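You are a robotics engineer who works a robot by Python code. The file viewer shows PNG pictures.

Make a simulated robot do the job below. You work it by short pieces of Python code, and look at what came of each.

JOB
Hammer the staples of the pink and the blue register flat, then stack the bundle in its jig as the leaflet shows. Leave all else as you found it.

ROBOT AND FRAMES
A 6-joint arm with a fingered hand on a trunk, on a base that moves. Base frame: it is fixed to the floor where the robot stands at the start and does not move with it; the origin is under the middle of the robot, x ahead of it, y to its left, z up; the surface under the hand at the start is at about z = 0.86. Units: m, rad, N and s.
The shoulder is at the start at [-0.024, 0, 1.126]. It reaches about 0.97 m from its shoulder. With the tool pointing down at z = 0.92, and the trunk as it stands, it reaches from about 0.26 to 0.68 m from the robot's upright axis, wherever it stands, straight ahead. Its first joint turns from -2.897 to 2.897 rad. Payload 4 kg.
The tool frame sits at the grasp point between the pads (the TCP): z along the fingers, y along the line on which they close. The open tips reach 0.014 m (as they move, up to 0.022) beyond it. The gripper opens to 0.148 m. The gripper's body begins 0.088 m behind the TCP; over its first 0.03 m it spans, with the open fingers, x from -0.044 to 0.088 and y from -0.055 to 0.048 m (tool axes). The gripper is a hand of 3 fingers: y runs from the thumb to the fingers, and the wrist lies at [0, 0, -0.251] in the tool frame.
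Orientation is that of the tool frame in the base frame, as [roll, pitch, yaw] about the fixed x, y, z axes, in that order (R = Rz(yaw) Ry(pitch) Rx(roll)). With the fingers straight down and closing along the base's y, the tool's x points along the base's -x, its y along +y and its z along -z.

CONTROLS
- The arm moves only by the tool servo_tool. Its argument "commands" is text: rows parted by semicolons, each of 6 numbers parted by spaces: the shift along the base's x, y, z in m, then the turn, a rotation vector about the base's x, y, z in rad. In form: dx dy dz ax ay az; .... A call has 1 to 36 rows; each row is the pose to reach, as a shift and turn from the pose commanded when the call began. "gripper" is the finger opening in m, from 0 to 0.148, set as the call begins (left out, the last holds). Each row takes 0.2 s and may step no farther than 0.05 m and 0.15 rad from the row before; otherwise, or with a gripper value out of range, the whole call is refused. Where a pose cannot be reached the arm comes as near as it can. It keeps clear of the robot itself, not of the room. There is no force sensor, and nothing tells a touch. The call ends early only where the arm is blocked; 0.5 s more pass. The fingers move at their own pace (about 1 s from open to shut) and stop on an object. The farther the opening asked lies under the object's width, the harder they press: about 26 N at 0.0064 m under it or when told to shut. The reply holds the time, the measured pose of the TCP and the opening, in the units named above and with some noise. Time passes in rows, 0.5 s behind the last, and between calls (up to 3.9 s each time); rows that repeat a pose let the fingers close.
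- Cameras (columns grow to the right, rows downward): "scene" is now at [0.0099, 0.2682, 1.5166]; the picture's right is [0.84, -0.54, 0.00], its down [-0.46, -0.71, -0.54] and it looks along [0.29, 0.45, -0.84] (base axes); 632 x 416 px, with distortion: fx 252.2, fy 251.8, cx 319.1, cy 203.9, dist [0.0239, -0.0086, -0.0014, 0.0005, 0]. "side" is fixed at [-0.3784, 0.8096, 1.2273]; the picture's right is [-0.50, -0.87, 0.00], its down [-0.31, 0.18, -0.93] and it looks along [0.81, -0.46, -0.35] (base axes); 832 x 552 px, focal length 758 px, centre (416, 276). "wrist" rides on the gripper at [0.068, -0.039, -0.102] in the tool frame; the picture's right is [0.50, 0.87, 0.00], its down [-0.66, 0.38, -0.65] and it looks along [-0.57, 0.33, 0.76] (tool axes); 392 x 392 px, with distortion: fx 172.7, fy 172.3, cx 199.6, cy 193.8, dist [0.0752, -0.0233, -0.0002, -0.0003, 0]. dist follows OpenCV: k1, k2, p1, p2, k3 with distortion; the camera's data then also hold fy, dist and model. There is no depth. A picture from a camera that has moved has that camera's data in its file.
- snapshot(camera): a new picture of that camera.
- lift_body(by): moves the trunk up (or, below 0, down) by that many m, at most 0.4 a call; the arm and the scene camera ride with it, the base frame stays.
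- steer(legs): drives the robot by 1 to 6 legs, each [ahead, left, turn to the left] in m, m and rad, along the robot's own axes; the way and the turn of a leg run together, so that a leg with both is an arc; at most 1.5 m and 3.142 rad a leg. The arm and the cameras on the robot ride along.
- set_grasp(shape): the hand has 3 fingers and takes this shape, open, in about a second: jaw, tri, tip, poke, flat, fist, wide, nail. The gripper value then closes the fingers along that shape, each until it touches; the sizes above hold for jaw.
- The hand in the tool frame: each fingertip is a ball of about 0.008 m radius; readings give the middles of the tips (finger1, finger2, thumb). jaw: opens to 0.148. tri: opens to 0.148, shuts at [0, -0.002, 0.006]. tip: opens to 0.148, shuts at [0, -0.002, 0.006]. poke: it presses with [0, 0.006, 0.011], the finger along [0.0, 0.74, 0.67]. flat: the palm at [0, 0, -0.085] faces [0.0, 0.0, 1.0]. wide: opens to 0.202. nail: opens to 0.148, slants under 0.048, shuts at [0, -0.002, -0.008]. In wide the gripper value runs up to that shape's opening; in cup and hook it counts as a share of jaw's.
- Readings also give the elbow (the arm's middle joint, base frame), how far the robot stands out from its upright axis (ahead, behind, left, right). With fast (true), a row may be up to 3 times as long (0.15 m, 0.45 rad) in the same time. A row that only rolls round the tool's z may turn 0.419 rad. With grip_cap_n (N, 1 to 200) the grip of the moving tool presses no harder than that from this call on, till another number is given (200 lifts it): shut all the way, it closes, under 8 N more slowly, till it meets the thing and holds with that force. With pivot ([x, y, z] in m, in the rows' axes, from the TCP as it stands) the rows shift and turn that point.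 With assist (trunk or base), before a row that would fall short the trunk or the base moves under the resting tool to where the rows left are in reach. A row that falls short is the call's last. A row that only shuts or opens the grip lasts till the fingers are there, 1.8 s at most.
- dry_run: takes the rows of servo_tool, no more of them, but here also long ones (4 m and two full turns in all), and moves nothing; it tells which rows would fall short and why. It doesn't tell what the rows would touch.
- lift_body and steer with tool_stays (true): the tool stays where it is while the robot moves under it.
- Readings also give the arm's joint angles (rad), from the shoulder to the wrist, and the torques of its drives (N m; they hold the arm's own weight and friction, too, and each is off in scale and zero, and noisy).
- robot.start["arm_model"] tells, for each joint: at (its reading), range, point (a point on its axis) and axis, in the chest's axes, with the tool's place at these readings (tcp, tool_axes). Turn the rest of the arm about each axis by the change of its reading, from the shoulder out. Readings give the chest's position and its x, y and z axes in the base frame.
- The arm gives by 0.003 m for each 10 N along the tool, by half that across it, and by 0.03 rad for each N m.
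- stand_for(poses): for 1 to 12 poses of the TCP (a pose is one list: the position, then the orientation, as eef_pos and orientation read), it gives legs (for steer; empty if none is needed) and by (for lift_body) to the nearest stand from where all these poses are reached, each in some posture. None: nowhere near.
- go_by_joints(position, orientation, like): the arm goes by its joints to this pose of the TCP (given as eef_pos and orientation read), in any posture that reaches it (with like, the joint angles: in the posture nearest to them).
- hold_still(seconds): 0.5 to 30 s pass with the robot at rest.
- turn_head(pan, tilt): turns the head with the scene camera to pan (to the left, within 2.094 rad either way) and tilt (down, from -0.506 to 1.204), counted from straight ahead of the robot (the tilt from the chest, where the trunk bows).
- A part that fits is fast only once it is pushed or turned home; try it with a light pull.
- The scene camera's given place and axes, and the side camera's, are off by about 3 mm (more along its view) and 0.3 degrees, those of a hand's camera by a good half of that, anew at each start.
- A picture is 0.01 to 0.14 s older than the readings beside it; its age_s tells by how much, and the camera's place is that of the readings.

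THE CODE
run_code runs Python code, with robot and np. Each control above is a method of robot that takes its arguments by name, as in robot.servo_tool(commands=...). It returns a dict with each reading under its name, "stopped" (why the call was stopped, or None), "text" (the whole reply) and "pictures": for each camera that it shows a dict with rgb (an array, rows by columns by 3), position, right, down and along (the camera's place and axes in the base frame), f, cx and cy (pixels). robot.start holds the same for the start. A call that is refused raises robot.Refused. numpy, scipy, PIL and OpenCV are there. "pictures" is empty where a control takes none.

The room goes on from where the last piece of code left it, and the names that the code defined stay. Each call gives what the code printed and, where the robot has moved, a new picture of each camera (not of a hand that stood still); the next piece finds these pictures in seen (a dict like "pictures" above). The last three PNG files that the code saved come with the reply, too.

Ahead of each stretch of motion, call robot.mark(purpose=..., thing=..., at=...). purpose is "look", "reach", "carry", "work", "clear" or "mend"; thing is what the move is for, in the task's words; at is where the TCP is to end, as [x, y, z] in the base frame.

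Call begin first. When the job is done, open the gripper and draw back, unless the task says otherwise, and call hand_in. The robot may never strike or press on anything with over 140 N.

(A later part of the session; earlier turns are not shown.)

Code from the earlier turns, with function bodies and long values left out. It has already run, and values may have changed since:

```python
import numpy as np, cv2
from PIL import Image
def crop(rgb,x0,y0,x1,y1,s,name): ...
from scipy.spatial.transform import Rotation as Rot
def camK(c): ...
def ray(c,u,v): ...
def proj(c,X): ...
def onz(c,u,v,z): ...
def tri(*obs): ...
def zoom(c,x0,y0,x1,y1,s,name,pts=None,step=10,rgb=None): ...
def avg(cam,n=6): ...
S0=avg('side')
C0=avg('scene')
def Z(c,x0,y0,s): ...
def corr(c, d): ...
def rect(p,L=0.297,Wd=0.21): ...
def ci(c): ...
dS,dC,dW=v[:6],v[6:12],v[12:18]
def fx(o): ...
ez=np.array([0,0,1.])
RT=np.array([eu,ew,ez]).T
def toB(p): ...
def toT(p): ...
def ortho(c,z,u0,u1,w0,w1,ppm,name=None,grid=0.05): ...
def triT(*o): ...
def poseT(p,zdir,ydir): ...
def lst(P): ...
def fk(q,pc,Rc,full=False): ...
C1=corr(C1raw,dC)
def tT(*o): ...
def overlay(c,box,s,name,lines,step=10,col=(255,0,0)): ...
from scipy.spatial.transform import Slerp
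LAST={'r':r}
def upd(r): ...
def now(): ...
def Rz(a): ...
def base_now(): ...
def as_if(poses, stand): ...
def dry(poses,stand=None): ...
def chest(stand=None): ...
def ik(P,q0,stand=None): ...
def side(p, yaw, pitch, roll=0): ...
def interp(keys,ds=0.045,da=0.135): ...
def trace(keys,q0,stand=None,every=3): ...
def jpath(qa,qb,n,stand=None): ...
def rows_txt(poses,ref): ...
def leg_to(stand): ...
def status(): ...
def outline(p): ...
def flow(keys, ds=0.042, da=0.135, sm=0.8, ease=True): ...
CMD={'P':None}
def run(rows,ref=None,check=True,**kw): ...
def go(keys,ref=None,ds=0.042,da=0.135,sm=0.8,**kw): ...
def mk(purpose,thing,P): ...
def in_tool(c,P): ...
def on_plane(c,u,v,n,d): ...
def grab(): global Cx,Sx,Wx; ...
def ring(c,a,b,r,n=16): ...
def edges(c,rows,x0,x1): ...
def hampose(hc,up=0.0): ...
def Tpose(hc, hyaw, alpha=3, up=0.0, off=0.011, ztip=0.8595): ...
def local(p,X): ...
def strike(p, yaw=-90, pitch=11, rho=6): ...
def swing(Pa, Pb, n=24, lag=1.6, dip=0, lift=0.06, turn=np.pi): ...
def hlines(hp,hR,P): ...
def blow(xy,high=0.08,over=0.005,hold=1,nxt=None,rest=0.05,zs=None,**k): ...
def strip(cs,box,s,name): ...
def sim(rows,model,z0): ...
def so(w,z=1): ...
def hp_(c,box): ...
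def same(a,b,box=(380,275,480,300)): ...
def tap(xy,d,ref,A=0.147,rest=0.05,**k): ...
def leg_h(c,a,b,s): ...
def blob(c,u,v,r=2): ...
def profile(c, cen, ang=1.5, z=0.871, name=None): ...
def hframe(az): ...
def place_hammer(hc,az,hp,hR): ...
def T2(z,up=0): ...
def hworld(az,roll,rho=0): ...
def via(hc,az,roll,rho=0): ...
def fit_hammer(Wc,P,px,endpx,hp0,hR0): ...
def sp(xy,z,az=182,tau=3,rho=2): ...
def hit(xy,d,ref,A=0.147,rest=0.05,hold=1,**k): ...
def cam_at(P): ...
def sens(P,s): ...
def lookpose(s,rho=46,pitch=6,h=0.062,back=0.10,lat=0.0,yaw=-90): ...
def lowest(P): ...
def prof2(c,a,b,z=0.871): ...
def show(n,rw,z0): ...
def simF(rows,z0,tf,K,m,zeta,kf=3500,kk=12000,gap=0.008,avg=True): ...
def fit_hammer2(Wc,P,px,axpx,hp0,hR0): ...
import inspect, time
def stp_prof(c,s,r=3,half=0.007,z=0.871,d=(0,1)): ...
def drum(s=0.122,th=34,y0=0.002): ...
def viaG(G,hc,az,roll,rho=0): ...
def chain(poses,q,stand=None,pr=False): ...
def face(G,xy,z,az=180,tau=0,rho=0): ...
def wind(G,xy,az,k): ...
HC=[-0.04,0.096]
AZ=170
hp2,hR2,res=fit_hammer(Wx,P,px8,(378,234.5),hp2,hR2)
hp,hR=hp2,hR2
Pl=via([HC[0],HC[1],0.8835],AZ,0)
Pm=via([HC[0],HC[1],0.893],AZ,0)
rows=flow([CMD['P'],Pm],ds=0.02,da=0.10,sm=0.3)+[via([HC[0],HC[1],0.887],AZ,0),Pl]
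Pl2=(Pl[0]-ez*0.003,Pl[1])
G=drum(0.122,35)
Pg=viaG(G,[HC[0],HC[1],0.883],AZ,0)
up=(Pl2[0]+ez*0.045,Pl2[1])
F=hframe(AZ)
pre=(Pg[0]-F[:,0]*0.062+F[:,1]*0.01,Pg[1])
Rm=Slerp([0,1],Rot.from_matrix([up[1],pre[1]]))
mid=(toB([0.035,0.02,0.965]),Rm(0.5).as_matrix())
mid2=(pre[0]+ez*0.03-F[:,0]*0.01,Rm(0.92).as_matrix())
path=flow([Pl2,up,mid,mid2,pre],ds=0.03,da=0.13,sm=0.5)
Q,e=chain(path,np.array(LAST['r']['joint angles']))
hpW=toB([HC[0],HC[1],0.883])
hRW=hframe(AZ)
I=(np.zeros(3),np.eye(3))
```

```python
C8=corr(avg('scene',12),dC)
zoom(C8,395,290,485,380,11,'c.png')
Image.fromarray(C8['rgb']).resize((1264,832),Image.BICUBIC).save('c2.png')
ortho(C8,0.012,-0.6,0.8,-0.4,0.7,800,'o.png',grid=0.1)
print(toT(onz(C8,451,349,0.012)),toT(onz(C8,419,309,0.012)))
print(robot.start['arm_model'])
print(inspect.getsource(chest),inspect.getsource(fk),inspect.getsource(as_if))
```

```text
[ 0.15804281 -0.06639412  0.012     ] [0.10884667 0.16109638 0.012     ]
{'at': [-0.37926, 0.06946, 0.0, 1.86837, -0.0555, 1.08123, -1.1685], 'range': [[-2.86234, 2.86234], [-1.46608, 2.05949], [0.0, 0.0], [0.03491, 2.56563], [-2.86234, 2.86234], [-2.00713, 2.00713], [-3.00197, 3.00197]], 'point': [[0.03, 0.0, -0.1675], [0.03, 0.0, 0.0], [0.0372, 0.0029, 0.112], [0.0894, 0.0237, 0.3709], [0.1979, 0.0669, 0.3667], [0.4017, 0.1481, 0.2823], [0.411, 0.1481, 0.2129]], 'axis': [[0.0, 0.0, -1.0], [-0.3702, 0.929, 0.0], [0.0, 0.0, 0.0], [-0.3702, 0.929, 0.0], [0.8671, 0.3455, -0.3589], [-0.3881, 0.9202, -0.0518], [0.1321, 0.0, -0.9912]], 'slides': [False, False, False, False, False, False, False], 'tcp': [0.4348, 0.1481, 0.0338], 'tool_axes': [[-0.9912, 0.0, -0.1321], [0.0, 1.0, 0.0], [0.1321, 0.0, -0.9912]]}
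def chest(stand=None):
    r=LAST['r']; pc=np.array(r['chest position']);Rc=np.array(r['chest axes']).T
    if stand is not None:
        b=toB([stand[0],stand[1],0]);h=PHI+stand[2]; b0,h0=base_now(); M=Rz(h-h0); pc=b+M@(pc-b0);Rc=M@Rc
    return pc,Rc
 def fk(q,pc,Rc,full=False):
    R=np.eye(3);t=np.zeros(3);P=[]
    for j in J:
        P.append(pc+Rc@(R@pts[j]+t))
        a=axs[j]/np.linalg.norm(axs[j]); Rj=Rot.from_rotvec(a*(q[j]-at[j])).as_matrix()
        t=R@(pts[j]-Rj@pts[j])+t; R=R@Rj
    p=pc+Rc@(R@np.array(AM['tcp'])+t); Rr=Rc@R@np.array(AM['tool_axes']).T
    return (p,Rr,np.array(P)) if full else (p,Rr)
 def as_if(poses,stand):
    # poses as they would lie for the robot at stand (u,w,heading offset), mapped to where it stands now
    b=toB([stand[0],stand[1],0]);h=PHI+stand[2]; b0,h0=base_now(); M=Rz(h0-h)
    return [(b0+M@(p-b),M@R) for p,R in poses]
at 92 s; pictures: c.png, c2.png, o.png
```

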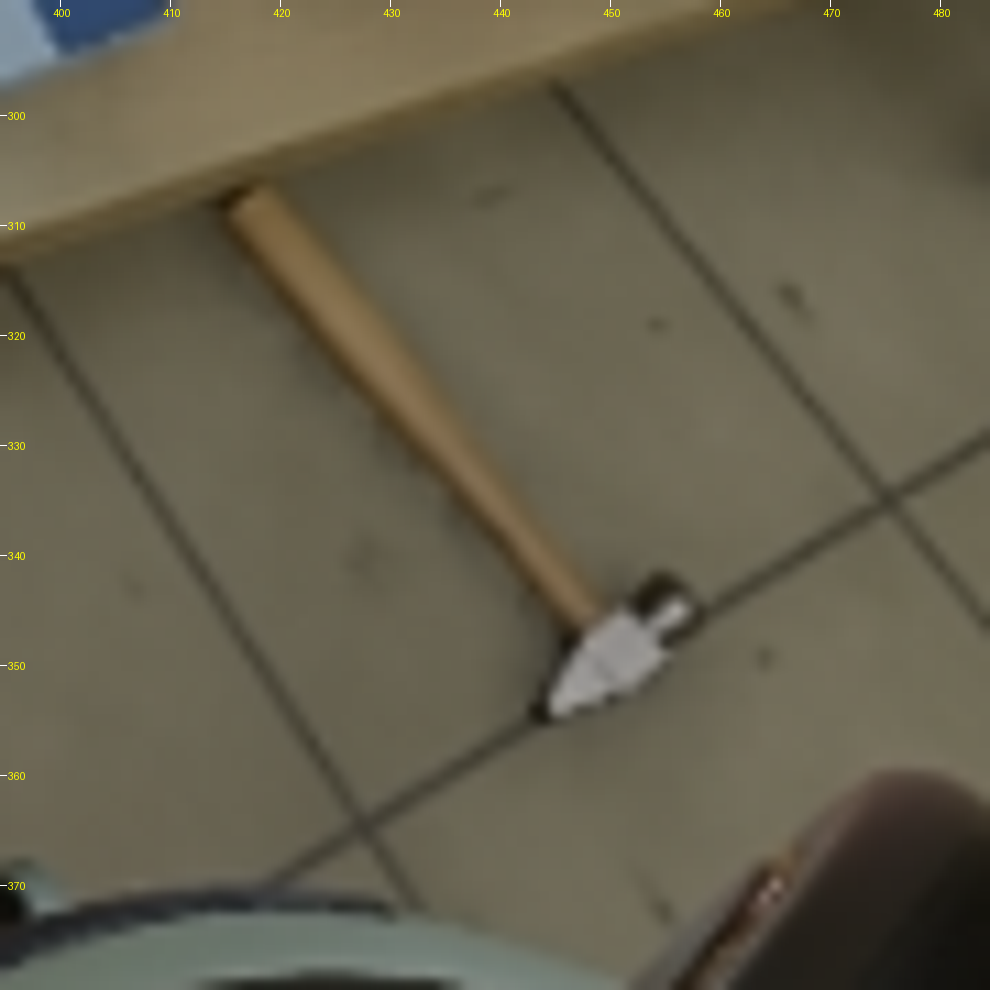

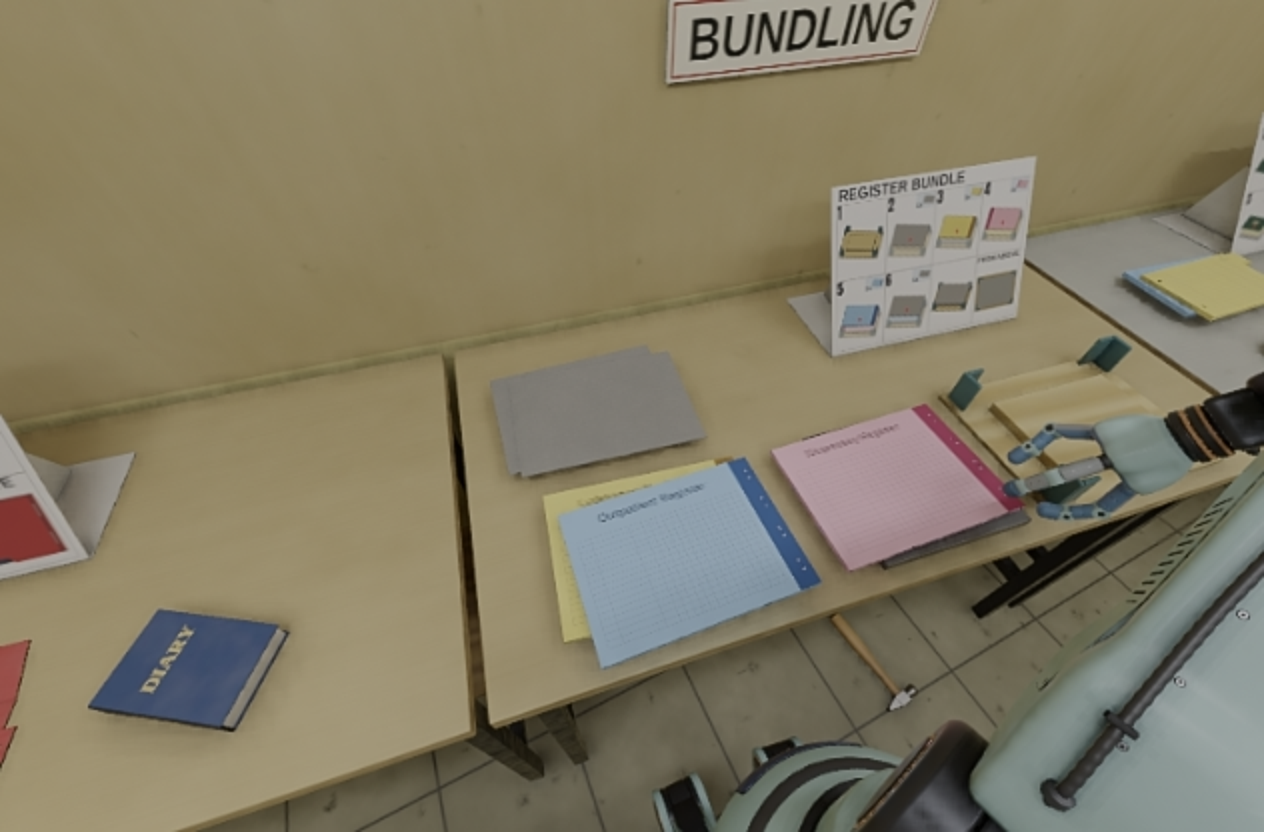

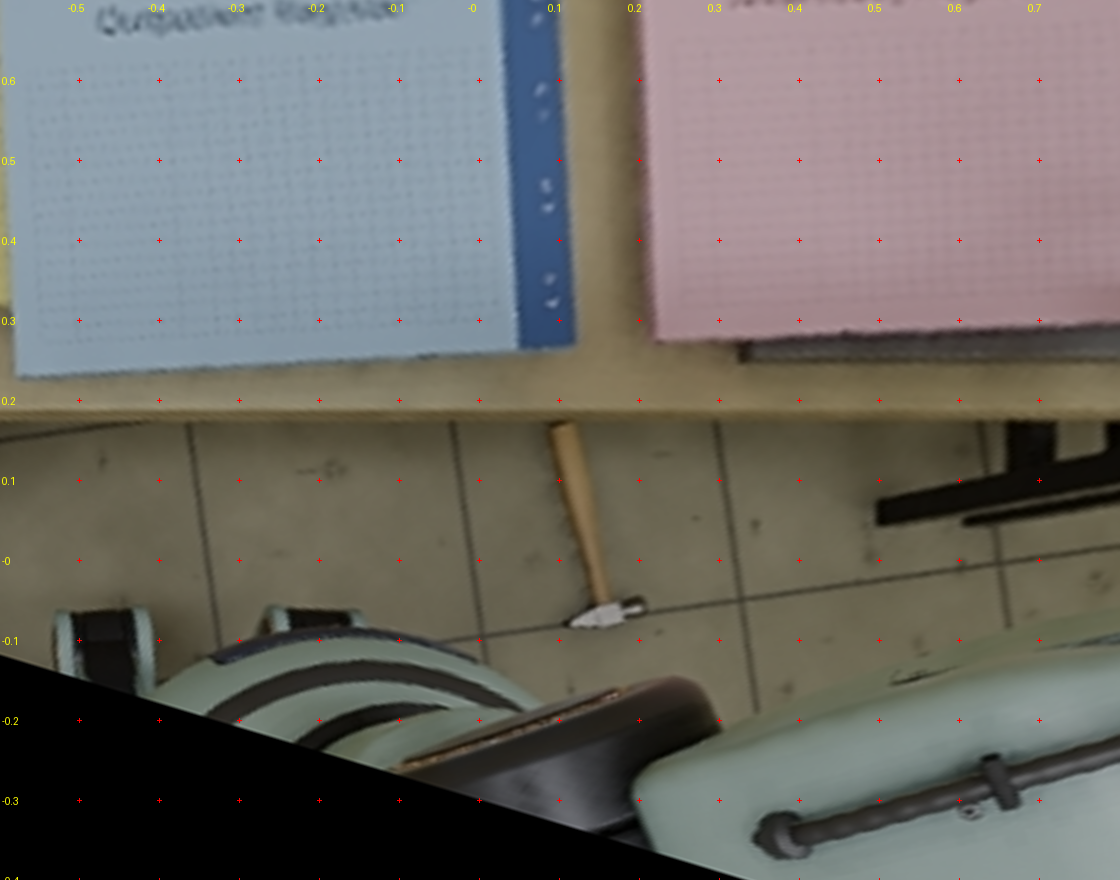

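```python
HF=[0.158,-0.066]; HFY=-12
def p6(P): return [float(x) for x in np.r_[P[0],Rot.from_matrix(P[1]).as_euler('xyz')]]
for al in (3,10):
  for dz in (0,):
    Pf=Tpose(HF,HFY,al,0,0.011,0.0125+dz)
    r=robot.stand_for(poses=[p6(Pf)]); print(al,{k:v for k,v in r.items() if k!='pictures'})
print(dry([Pf]))
print(robot.start['text'][:1500])
```

```text
3 {'stopped': None, 'text': 'legs: None\nby: None', 'legs': None, 'by': None}
10 {'stopped': None, 'text': 'legs: None\nby: None', 'legs': None, 'by': None}
would fall short: row 1 (row 1: joint 2, 6 at its end (1 is at the shoulder); short by 0.373 m and 0.977 rad; no clear posture reaches the last pose from here; with assist the robot looks for a place from which the rows are in reach)
fingertips at the last pose, as now bent (base frame): [[0.363, 0.037, 0.005], [0.404, -0.017, 0.017], [0.336, -0.026, 0.011]]
time: 0.0
eef_pos: [0.3812, 0.1495, 1.1053]
orientation: [-3.141, 0.0, -3.141]
gripper_width: 0.1478
shape: jaw
fingertips: [[0.071, 0.0411, 0.0061], [-0.0709, 0.0407, 0.0061], [0.0001, -0.0817, 0.0057]]
joint angles: [-0.379, 0.07, 0.0, 1.869, -0.056, 1.08, -1.169]
joint torques: [-0.54, -11.37, -0.23, -7.76, -0.08, -0.01, -0.01]
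elbow: [0.0839, 0.0249, 1.4849]
trunk travel left (down, up): [-0.275, 0.042]
robot x, y, heading: [-0.0006, -0.0011, -0.0]
stands out: [0.464, 0.278, 0.415, 0.26]
chest position: [-0.0527, -0.0005, 1.1296]
chest axes: [[0.9912, 0.0, -0.1321], [0.0, 1.0, 0.0], [0.1321, 0.0, 0.9912]]
head pan, tilt: [0.998, 1.005]
at 92 s; pictures: scene, wrist, side
```

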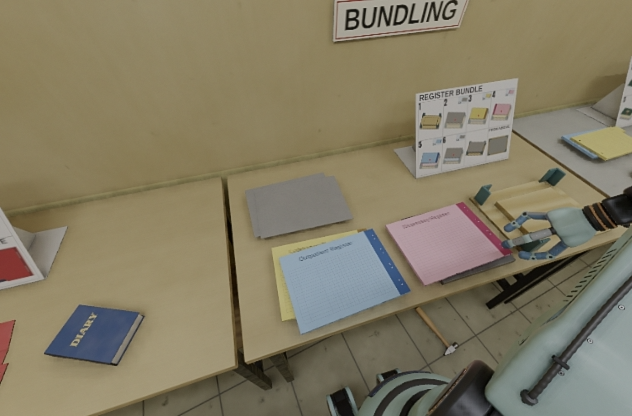

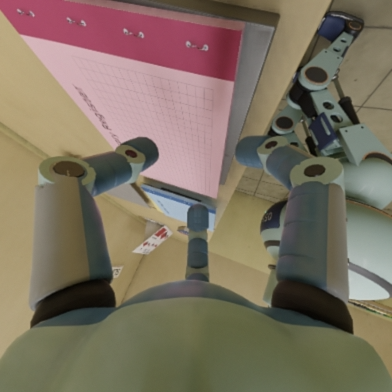

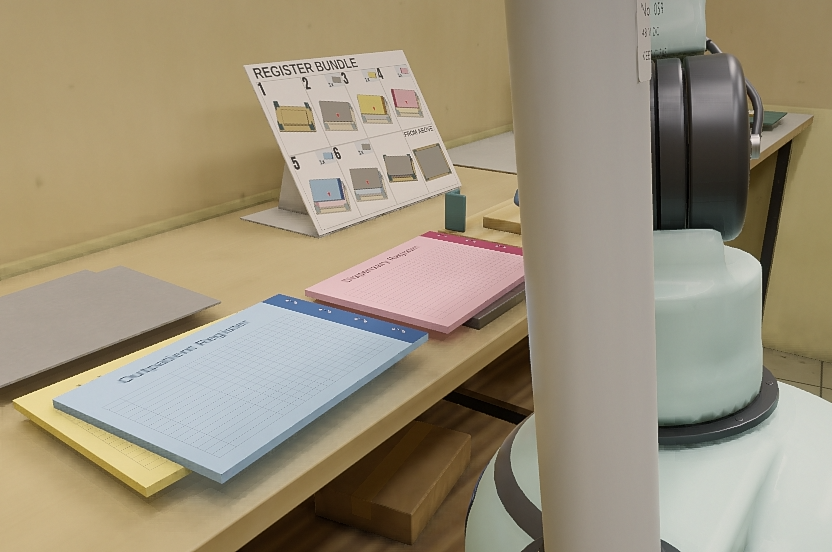

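```python
def sf(P):
    r=robot.stand_for(poses=[p6(P)]); return r['legs'],r['by']
for z in (0.30,0.2,0.15,0.1,0.07,0.05,0.03):
    P=poseT([0.158,-0.055,z],[0,0,-1],[0,1,0]); print(z,sf(P))
```

```text
0.3 ([[0.0, -0.15, 0.0]], -0.2)
0.2 ([[0.15, -0.225, 0.0]], -0.2)
0.15 ([[0.15, -0.225, 0.0]], -0.2)
0.1 ([[0.15, -0.225, 0.0]], -0.2)
0.07 (None, None)
0.05 (None, None)
0.03 (None, None)
at 92 s; pictures: scene, wrist, side
```

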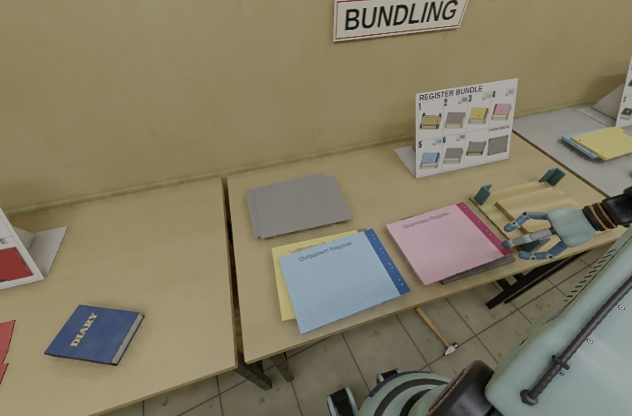

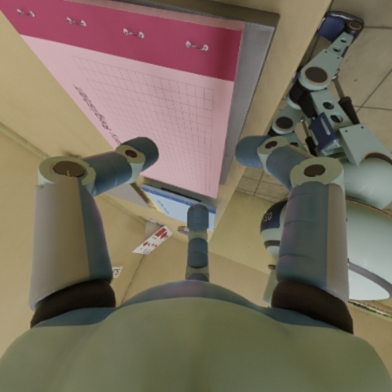

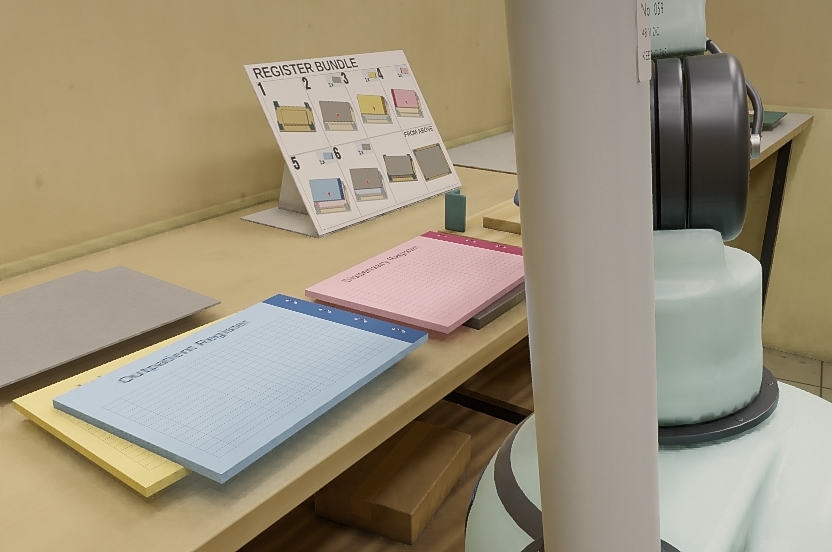

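```python
t0=time.time()
b0,hh=base_now()
def relP(d,ang,z,lean=0,yaw=0):
    a=hh+np.radians(ang); f=np.array([np.cos(a),np.sin(a),0])
    zd=-ez*np.cos(np.radians(lean))+f*np.sin(np.radians(lean)); y=np.cross(ez,f); y=Rot.from_rotvec(zd*np.radians(yaw)).apply(y)
    return b0+f*d+ez*z,np.array([np.cross(y,zd),y,zd]).T
for z in (0.08,0.05,0.02):
  for d,ang in((0.30,0),(0.34,0),(0.38,0),(0.42,0),(0.33,-45),(0.33,-90)):
    print(z,d,ang,sf(relP(d,ang,z)),round(time.time()-t0))
```

```text
0.08 0.3 0 ([[0.0, -0.075, 0.0]], -0.2) 0
0.08 0.34 0 ([[0.075, -0.15, 0.0]], -0.2) 1
0.08 0.38 0 ([[0.075, -0.075, 0.0]], -0.2) 1
0.08 0.42 0 ([[0.15, -0.15, 0.0]], -0.2) 1
0.08 0.33 -45 ([], -0.2) 2
0.08 0.33 -90 ([[-0.15, -0.075, 0.0]], -0.2) 2
0.05 0.3 0 (None, None) 3
0.05 0.34 0 (None, None) 3
0.05 0.38 0 (None, None) 3
0.05 0.42 0 (None, None) 3
0.05 0.33 -45 (None, None) 4
0.05 0.33 -90 (None, None) 5
0.02 0.3 0 (None, None) 5
0.02 0.34 0 (None, None) 5
0.02 0.38 0 (None, None) 6
0.02 0.42 0 (None, None) 6
0.02 0.33 -45 (None, None) 7
0.02 0.33 -90 (None, None) 7
at 92 s; pictures: scene, wrist, side
```

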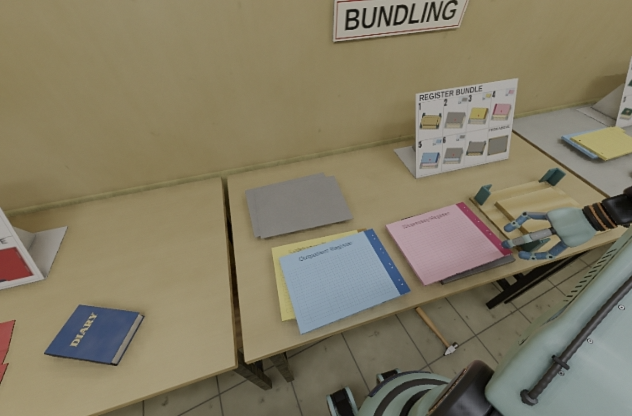

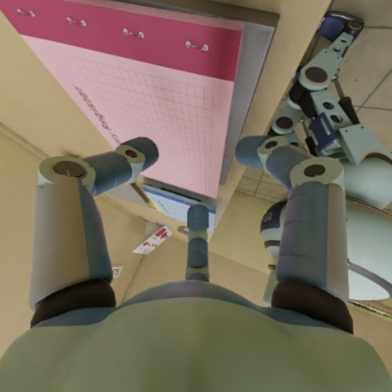

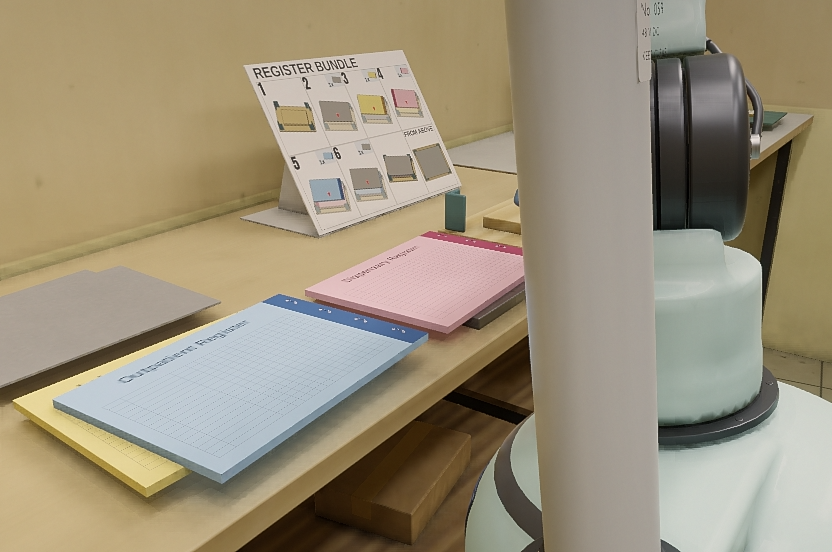

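```python
Image.fromarray(C1['rgb']).resize((1264,832),Image.BICUBIC).save('c1.png')
Image.fromarray(C0['rgb']).resize((1264,832),Image.BICUBIC).save('c0.png')
Image.fromarray(S0['rgb']).save('s0.png')
print([toT(onz(Sx,x,y,0)).round(3) for x,y in((412,545),(470,470),(320,522))])
```

```text
[array([0.282, 0.463, 0.   ]), array([0.617, 0.509, 0.   ]), array([0.219, 0.697, 0.   ])]
at 92 s; pictures: c1.png, c0.png, s0.png
```

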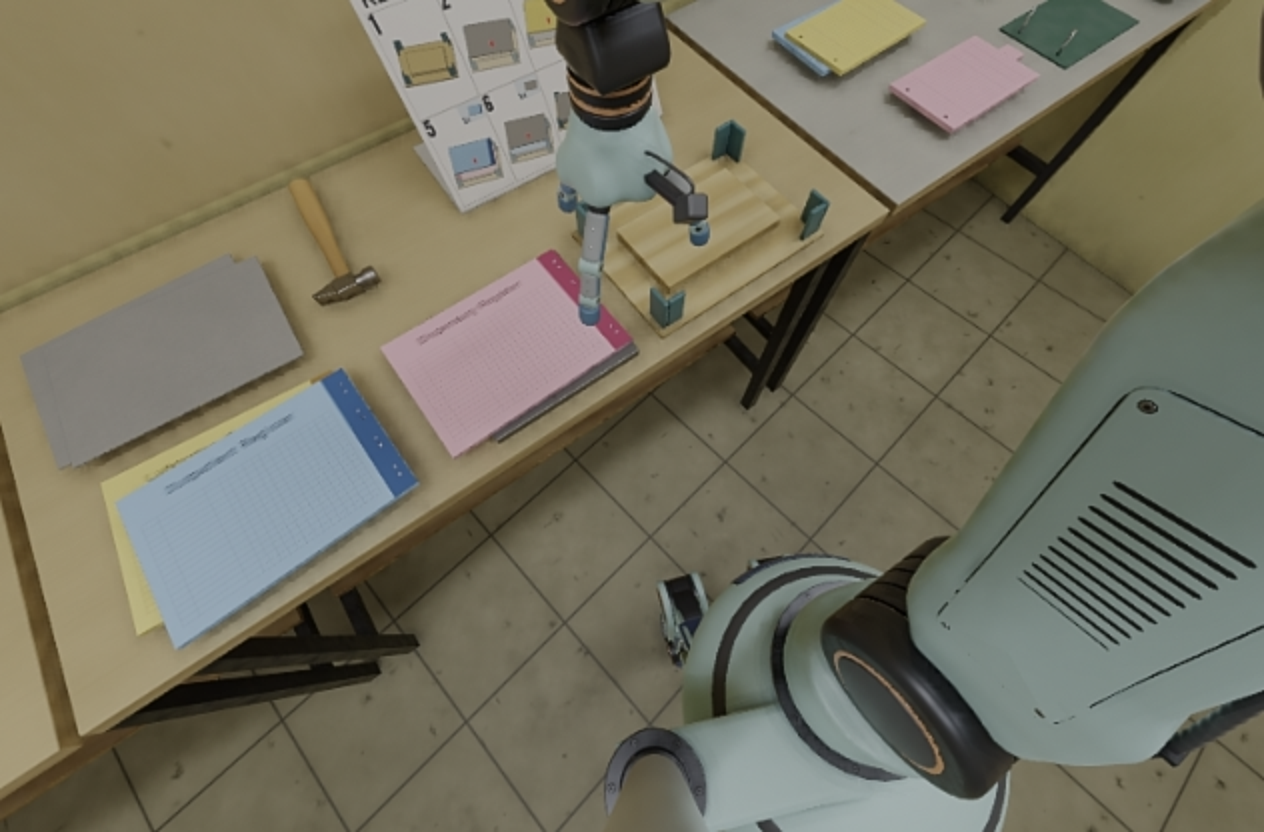

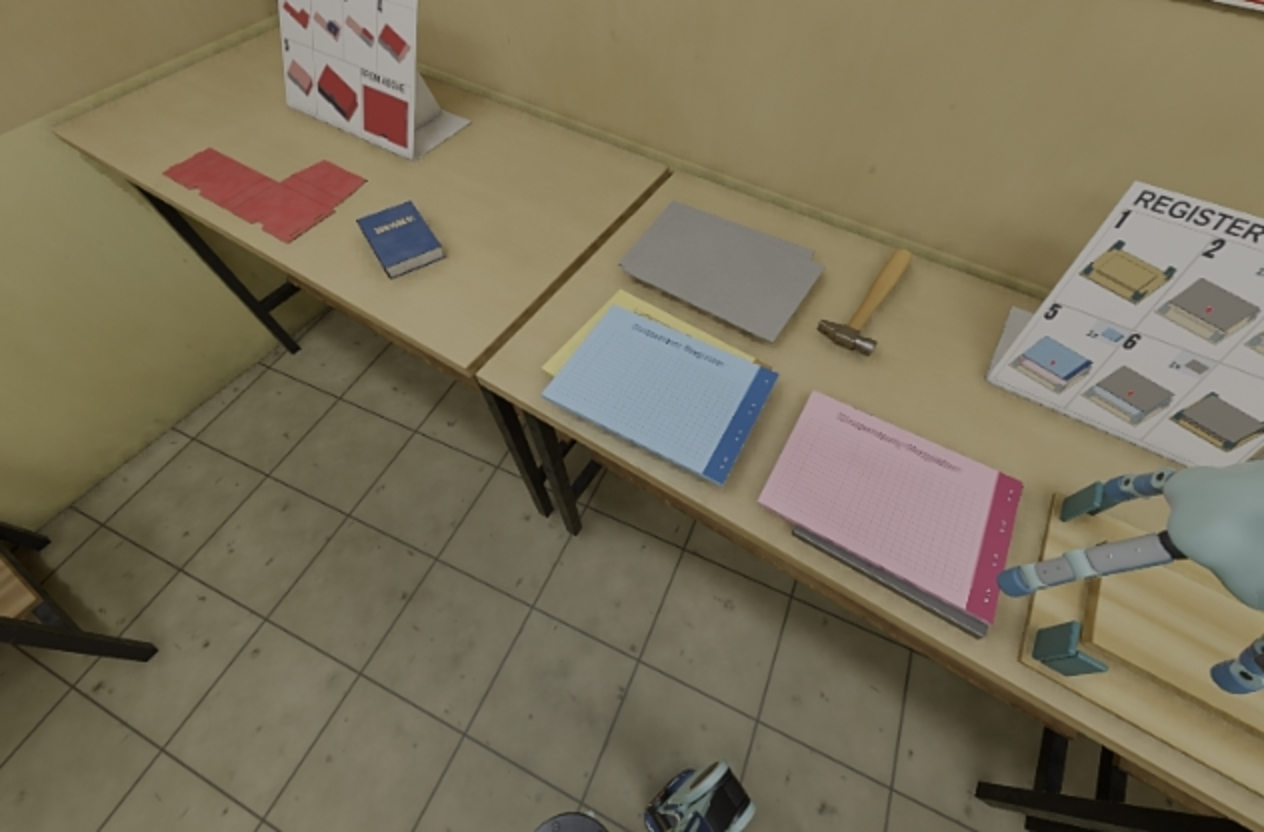

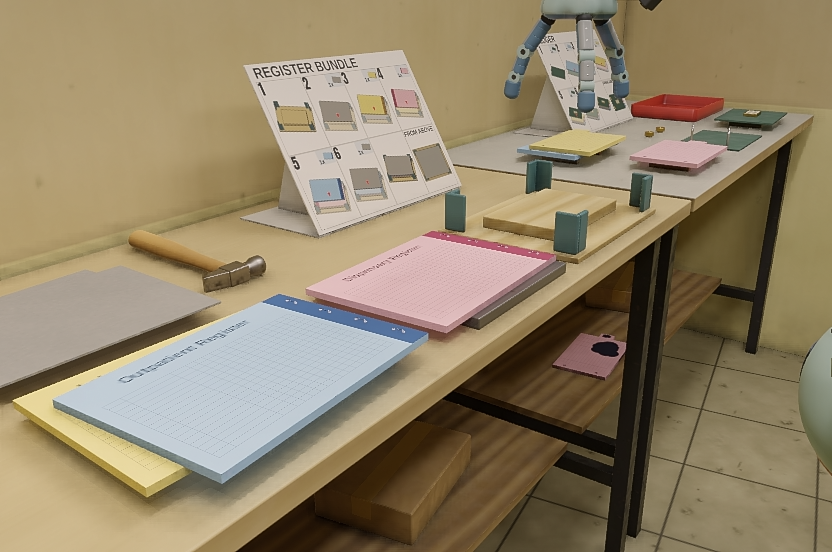

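```python
robot.mark(purpose="mend",thing="hammer",at=[round(float(x),3) for x in toB([0.158,-0.055,0.018])])
r=upd(robot.steer(legs=[leg_to((-0.06,-0.29,0))])); status()
CMD['P']=now()
q0=np.array(LAST['r']['joint angles']); pc,Rc=chest()
Plow=Tpose([0.25,-0.19],HFY+25,0,0,0.011,0.41)
ql,e=ik(Plow,np.array([1.2,1.9,0,0.9,0,0.2,-0.7])); print(ql.round(2),e)
ks=[]
for s in np.linspace(0,1,21):
    q=q0+(ql-q0)*s; q[0]+=0.15*np.sin(np.pi*s); q[3]+=0.35*np.sin(np.pi*s); p,R,Pj=fk(q,pc,Rc,True); ks.append((p,R))
    print(toT(p).round(3),toT(Pj[4]).round(3),toT(Pj[2]).round(3),q.round(2))
```

```text
t 96.1 stopped None | TCP [ 0.3463 -0.0557  0.9564] z [-0.47  0.3  -0.83] y [-0.448 -0.891 -0.068] | grip 0.0643 [[0.035, 0.0199, 0.0063], [-0.0342, 0.0204, 0.0053], [0.0007, -0.0404, 0.0059]]
  base [-0.062 -0.296] -0.006 q [1.234, 0.703, 0.0, 1.58, 0.593, 1.292, 2.018] tau [3.04, -19.17, -0.2, -6.14, 0.24, 0.33, -0.03] chest z 1.1302
[ 1.    1.71  0.    1.52 -0.62 -0.19 -0.17] 6.949132037097285e-06
[ 0.347 -0.057  0.957] [ 0.464 -0.133  1.166] [ 0.194 -0.198  1.373] [1.23 0.7  0.   1.58 0.59 1.29 2.02]
[ 0.337 -0.089  0.913] [ 0.458 -0.147  1.125] [ 0.207 -0.199  1.359] [1.25 0.75 0.   1.63 0.53 1.22 1.91]
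[ 0.324 -0.12   0.873] [ 0.449 -0.162  1.087] [ 0.219 -0.201  1.345] [1.26 0.8  0.   1.68 0.47 1.14 1.8 ]
[ 0.308 -0.151  0.837] [ 0.437 -0.176  1.051] [ 0.231 -0.202  1.33 ] [1.27 0.85 0.   1.73 0.41 1.07 1.69]
[ 0.291 -0.181  0.804] [ 0.422 -0.189  1.017] [ 0.242 -0.204  1.314] [1.28 0.9  0.   1.77 0.35 1.   1.58]
[ 0.274 -0.208  0.775] [ 0.407 -0.201  0.987] [ 0.252 -0.205  1.298] [1.28 0.95 0.   1.81 0.29 0.92 1.47]
[ 0.257 -0.233  0.748] [ 0.391 -0.211  0.959] [ 0.26  -0.206  1.281] [1.28 1.   0.   1.84 0.23 0.85 1.36]
[ 0.242 -0.255  0.724] [ 0.375 -0.219  0.933] [ 0.268 -0.206  1.264] [1.29 1.06 0.   1.87 0.17 0.77 1.25]
[ 0.23  -0.273  0.7  ] [ 0.36  -0.226  0.91 ] [ 0.275 -0.205  1.246] [1.28 1.11 0.   1.89 0.11 0.7  1.14]
[ 0.221 -0.288  0.678] [ 0.345 -0.23   0.887] [ 0.28  -0.204  1.228] [1.28 1.16 0.   1.9  0.05 0.62 1.04]
[ 0.215 -0.298  0.655] [ 0.333 -0.232  0.866] [ 0.284 -0.201  1.209] [ 1.27  1.21  0.    1.9  -0.01  0.55  0.93]
[ 0.213 -0.305  0.631] [ 0.321 -0.233  0.846] [ 0.287 -0.198  1.19 ] [ 1.25  1.26  0.    1.89 -0.07  0.48  0.82]
[ 0.214 -0.308  0.608] [ 0.311 -0.231  0.826] [ 0.289 -0.193  1.171] [ 1.24  1.31  0.    1.88 -0.13  0.4   0.71]
[ 0.218 -0.306  0.583] [ 0.302 -0.229  0.806] [ 0.288 -0.188  1.151] [ 1.21  1.36  0.    1.85 -0.19  0.33  0.6 ]
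[ 0.224 -0.299  0.558] [ 0.294 -0.224  0.786] [ 0.287 -0.181  1.131] [ 1.19  1.41  0.    1.82 -0.26  0.25  0.49]
[ 0.232 -0.288  0.532] [ 0.287 -0.218  0.766] [ 0.284 -0.174  1.111] [ 1.16  1.46  0.    1.78 -0.32  0.18  0.38]
[ 0.239 -0.273  0.507] [ 0.281 -0.212  0.746] [ 0.279 -0.167  1.091] [ 1.13  1.51  0.    1.74 -0.38  0.1   0.27]
[ 0.246 -0.254  0.482] [ 0.274 -0.204  0.726] [ 0.273 -0.159  1.071] [ 1.1   1.56  0.    1.69 -0.44  0.03  0.16]
[ 0.252 -0.231  0.459] [ 0.268 -0.196  0.706] [ 0.265 -0.151  1.051] [ 1.07  1.61  0.    1.63 -0.5  -0.04  0.05]
[ 0.254 -0.206  0.436] [ 0.261 -0.187  0.686] [ 0.256 -0.144  1.031] [ 1.03  1.66  0.    1.58 -0.56 -0.12 -0.06]
[ 0.252 -0.179  0.416] [ 0.252 -0.179  0.667] [ 0.246 -0.138  1.012] [ 1.    1.71  0.    1.52 -0.62 -0.19 -0.17]
at 96 s; pictures: scene, wrist, side
```

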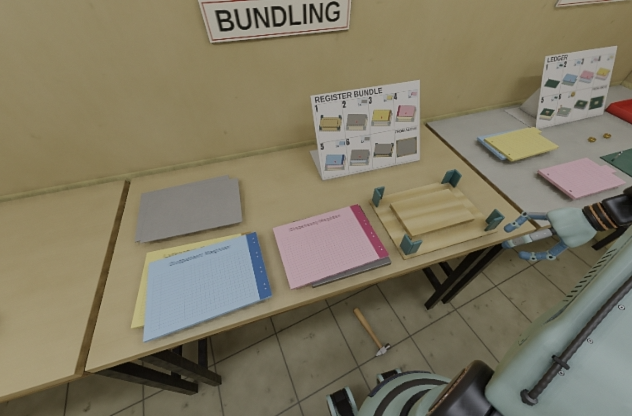

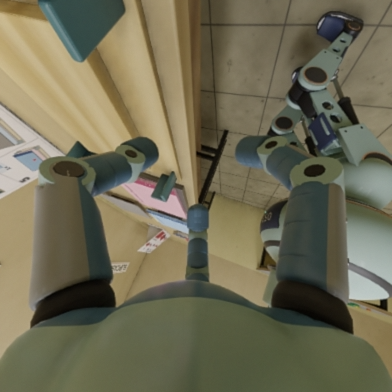

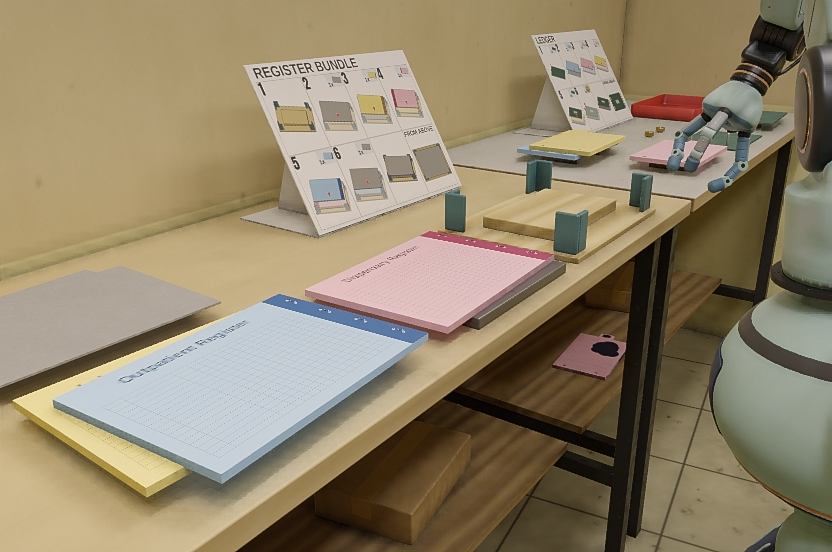

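```python
Pw=Tpose([0.37,-0.20],HFY+0,0,0,0.011,0.72)
qw,e=ik(Pw,np.array([1.2,1.2,0,1.6,0,0.3,0])); print(qw.round(2),e)
qw[6]=0.75
ks=[]
for s in np.linspace(0,1,11):
    q=q0+(qw-q0)*s; q[0]+=0.12*np.sin(np.pi*s); p,R,Pj=fk(q,pc,Rc,True); ks.append((p,R))
    print(toT(p).round(3),toT(Pj[4]).round(3),toT(Pj[2]).round(3),q.round(2))
ks[0]=CMD['P']
rows=flow(ks,ds=0.045,da=0.145,sm=0.3); print(len(rows))
r=run(rows,CMD['P'],gripper=0.06)
if r is not None and not r['stopped']:
    r=upd(robot.lift_body(by=-0.275)); print(r['text']); status(); CMD['P']=now()
```

```text
[ 1.23  0.94  0.    1.93 -2.65 -0.27  1.22] 1.7734389971765004e-05
[ 0.347 -0.057  0.957] [ 0.464 -0.133  1.166] [ 0.194 -0.198  1.373] [1.23 0.7  0.   1.58 0.59 1.29 2.02]
[ 0.374 -0.152  0.912] [ 0.465 -0.157  1.146] [ 0.202 -0.207  1.368] [1.27 0.73 0.   1.61 0.27 1.14 1.89]
[ 0.409 -0.237  0.889] [ 0.463 -0.179  1.127] [ 0.211 -0.215  1.362] [ 1.3   0.75  0.    1.65 -0.05  0.98  1.76]
[ 0.451 -0.3    0.879] [ 0.459 -0.197  1.107] [ 0.218 -0.222  1.357] [ 1.33  0.77  0.    1.68 -0.38  0.82  1.64]
[ 0.493 -0.334  0.874] [ 0.452 -0.21   1.088] [ 0.224 -0.226  1.35 ] [ 1.35  0.8   0.    1.72 -0.7   0.67  1.51]
[ 0.528 -0.335  0.864] [ 0.443 -0.218  1.069] [ 0.23  -0.227  1.343] [ 1.35  0.82  0.    1.75 -1.03  0.51  1.38]
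[ 0.546 -0.31   0.845] [ 0.432 -0.22   1.05 ] [ 0.235 -0.225  1.336] [ 1.35  0.84  0.    1.79 -1.35  0.36  1.26]
[ 0.539 -0.267  0.817] [ 0.419 -0.216  1.031] [ 0.239 -0.22   1.328] [ 1.33  0.87  0.    1.82 -1.67  0.2   1.13]
[ 0.503 -0.223  0.782] [ 0.403 -0.209  1.012] [ 0.241 -0.212  1.319] [ 1.3   0.89  0.    1.86 -2.    0.05  1.  ]
[ 0.442 -0.193  0.75 ] [ 0.386 -0.199  0.994] [ 0.243 -0.201  1.311] [ 1.27  0.91  0.    1.89 -2.32 -0.11  0.88]
[ 0.368 -0.189  0.726] [ 0.368 -0.189  0.977] [ 0.243 -0.189  1.301] [ 1.23  0.94  0.    1.93 -2.65 -0.27  0.75]
33
t 103.7 stopped None | TCP [ 0.3701 -0.1884  0.726 ] z [ 0.002 -0.001 -1.   ] y [-0.622  0.783 -0.002] | grip 0.0586 [[0.0331, 0.0194, 0.0061], [-0.0329, 0.0187, 0.0064], [0.0, -0.0379, 0.0065]]
  base [-0.062 -0.296] -0.006 q [1.23, 0.935, 0.0, 1.925, -2.656, -0.265, 0.764] tau [2.54, -18.43, -0.25, -3.15, -0.13, -0.08, 0.04] chest z 1.1299
time: 107.6
eef_pos: [0.3357, -0.2514, 0.451]
orientation: [-3.138, 0.001, 2.673]
gripper_width: 0.0586
shape: jaw
fingertips: [[0.0331, 0.0194, 0.0061], [-0.0329, 0.0187, 0.0064], [0.0, -0.0379, 0.0065]]
joint angles: [1.229, 0.901, 0.0, 1.936, -2.328, -0.316, 0.457]
joint torques: [4.23, -17.95, -0.13, -3.66, 0.0, 0.02, -0.06]
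elbow: [0.309, -0.1145, 1.0203]
trunk travel left (down, up): [0.0, 0.317]
robot x, y, heading: [0.0575, 0.0947, 0.428]
stands out: [0.26, 0.307, 0.353, 0.487]
chest position: [0.0203, 0.0773, 0.8577]
chest axes: [[0.8835, 0.401, -0.2421], [-0.4133, 0.9106, 0.0], [0.2205, 0.1001, 0.9703]]
head pan, tilt: [-0.3, 0.852]
t 107.6 stopped None | TCP [ 0.3692 -0.1886  0.451 ] z [ 0.003 -0.002 -1.   ] y [-0.62   0.785 -0.004] | grip 0.0586 [[0.0331, 0.0194, 0.0061], [-0.0329, 0.0187, 0.0064], [0.0, -0.0379, 0.0065]]
  base [-0.062 -0.296] -0.006 q [1.229, 0.901, 0.0, 1.936, -2.328, -0.316, 0.457] tau [4.23, -17.95, -0.13, -3.66, 0.0, 0.02, -0.06] chest z 0.8577
at 108 s; pictures: scene, wrist, side
```

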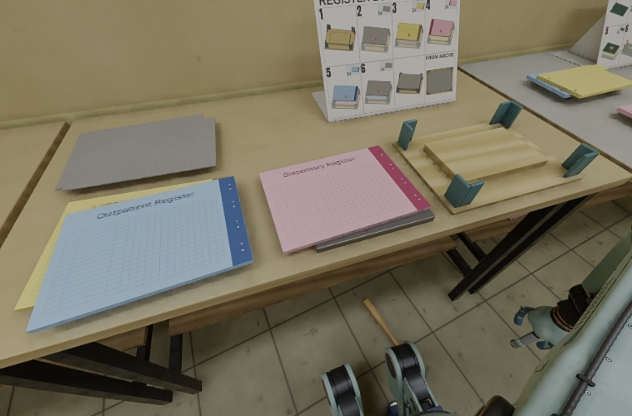

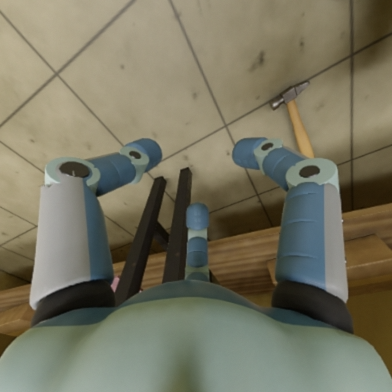

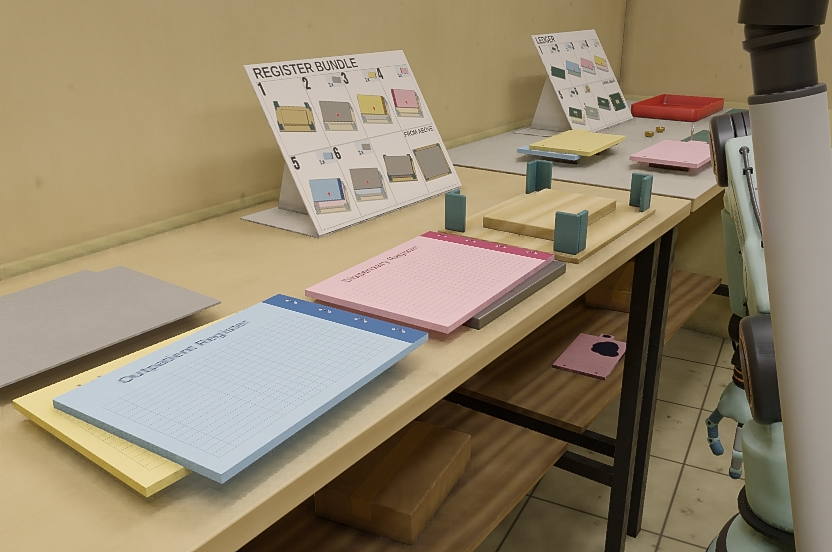

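```python
grab()
zoom(Wx,260,65,340,175,9,'w.png')
q0=np.array(LAST['r']['joint angles']); pc,Rc=chest()
for al in (0,5,10):
    Pf=Tpose(HF,HFY,al,0,0.011,0.0125)
    for qs in ([0.8,1.9,0,0.9,0,0.2,-0.7],[0.8,1.9,0,0.9,-1.5,-0.3,0.5],[0.8,1.9,0,0.9,1.5,-0.3,-2]):
        q,e=ik(Pf,np.array(qs,float)); print(al,q.round(2),round(e,4),toT(fk(q,pc,Rc,True)[2][2]).round(3))
ortho(Wx,0.02,0.05,0.30,-0.15,0.22,2400,'o.png')
```

```text
0 [ 0.51  1.94  0.    0.99  1.63  0.12 -2.34] 0.0 [ 0.103 -0.067  0.613]
0 [ 0.51  1.94  0.    0.99 -1.51 -0.12  0.79] 0.0 [ 0.103 -0.067  0.613]
0 [ 0.51  1.94  0.    0.99  1.63  0.12 -2.35] 0.0 [ 0.103 -0.067  0.613]
5 [ 0.47  1.94  0.    1.04 -0.35 -0.12 -0.32] 0.0 [ 0.092 -0.059  0.613]
5 [ 0.47  1.94  0.    1.04 -0.35 -0.12 -0.32] 0.0 [ 0.092 -0.059  0.613]
5 [ 0.48  1.95  0.    0.99  2.32  0.08 -3.  ] 0.0207 [ 0.093 -0.064  0.609]
10 [ 0.43  1.94  0.    1.08  0.2  -0.21 -0.83] 0.0 [ 0.079 -0.053  0.611]
10 [ 0.42  1.94  0.    1.07 -2.86  0.2   2.25] 0.0108 [ 0.076 -0.053  0.61 ]
10 [ 0.43  1.94  0.    1.08  0.2  -0.21 -0.83] 0.0 [ 0.079 -0.053  0.611]
at 108 s; pictures: w.png, o.png
```

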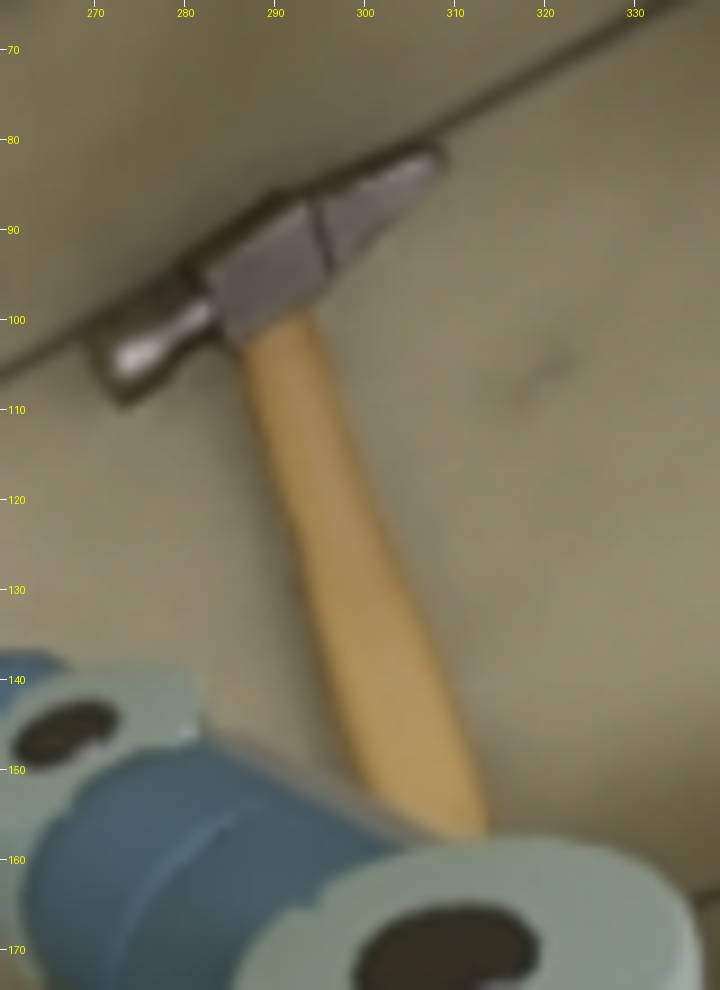

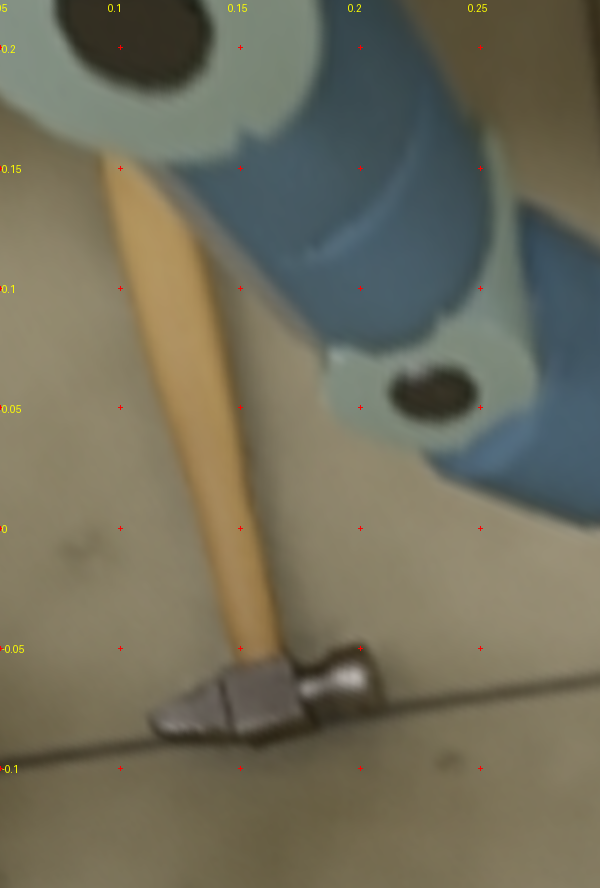

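```python
HF=[0.160,-0.070]; HFY=-12
Pf=Tpose(HF,HFY,0,0,0.011,0.0125)
ks=[CMD['P'],Tpose([0.29,-0.17],HFY-13,0,0,0.011,0.22),Tpose([0.19,-0.085],HFY-3,0,0,0.011,0.10),Tpose(HF,HFY,0,0,0.011,0.06)]
rows=flow(ks,ds=0.04,da=0.13,sm=0.6)
Q,e=chain(rows,q0); print(len(rows),e)
for P,q in zip(rows,Q):
    Pj=fk(q,pc,Rc,True)[2]; print(toT(P[0]).round(3),toT(Pj[2]).round(3),q.round(2))
print(dry(rows+[Tpose(HF,HFY,0,0,0.011,0.035),Pf]))
print(dry(rows+[Tpose(HF,HFY,0,0,0.011,0.035),Pf],stand=(-0.12,-0.28,0)))
```

```text
13 2.8481063648855404e-06
[ 0.362 -0.186  0.431] [ 0.243 -0.151  1.007] [ 1.2   0.94  0.    1.94 -2.22 -0.28  0.39]
[ 0.348 -0.181  0.395] [ 0.251 -0.14   0.977] [ 1.16  1.02  0.    1.92 -1.98 -0.24  0.22]
[ 0.335 -0.177  0.358] [ 0.257 -0.13   0.945] [ 1.12  1.1   0.    1.9  -1.72 -0.22  0.03]
[ 0.321 -0.172  0.322] [ 0.26  -0.121  0.911] [ 1.08  1.19  0.    1.86 -1.46 -0.22 -0.16]
[ 0.308 -0.168  0.286] [ 0.259 -0.112  0.876] [ 1.04  1.27  0.    1.81 -1.25 -0.22 -0.3 ]
[ 0.294 -0.162  0.249] [ 0.254 -0.103  0.841] [ 1.    1.36  0.    1.75 -1.09 -0.23 -0.37]
[ 0.276 -0.151  0.216] [ 0.243 -0.091  0.808] [ 0.94  1.44  0.    1.69 -0.97 -0.24 -0.4 ]
[ 0.255 -0.133  0.189] [ 0.226 -0.074  0.781] [ 0.86  1.5   0.    1.64 -0.87 -0.24 -0.38]
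[ 0.233 -0.115  0.162] [ 0.205 -0.059  0.755] [ 0.78  1.55  0.    1.58 -0.81 -0.24 -0.32]
[ 0.212 -0.096  0.136] [ 0.182 -0.047  0.729] [ 0.7   1.61  0.    1.5  -0.78 -0.23 -0.24]
[ 0.19  -0.078  0.109] [ 0.157 -0.039  0.703] [ 0.63  1.68  0.    1.41 -0.78 -0.2  -0.12]
[ 0.168 -0.065  0.079] [ 0.132 -0.037  0.675] [ 0.56  1.75  0.    1.31 -0.81 -0.18  0.02]
[ 0.158 -0.059  0.066] [ 0.121 -0.038  0.662] [ 0.53  1.79  0.    1.25 -0.84 -0.16  0.1 ]
every row is in reach
fingertips at the last pose, as now bent (base frame): [[0.359, 0.032, 0.012], [0.399, -0.021, 0.012], [0.334, -0.029, 0.012]]
every row is in reach
fingertips at the last pose, as now bent (base frame): [[0.369, -0.029, 0.012], [0.408, -0.082, 0.012], [0.343, -0.09, 0.012]]
at 108 s; pictures: scene, wrist, side
```

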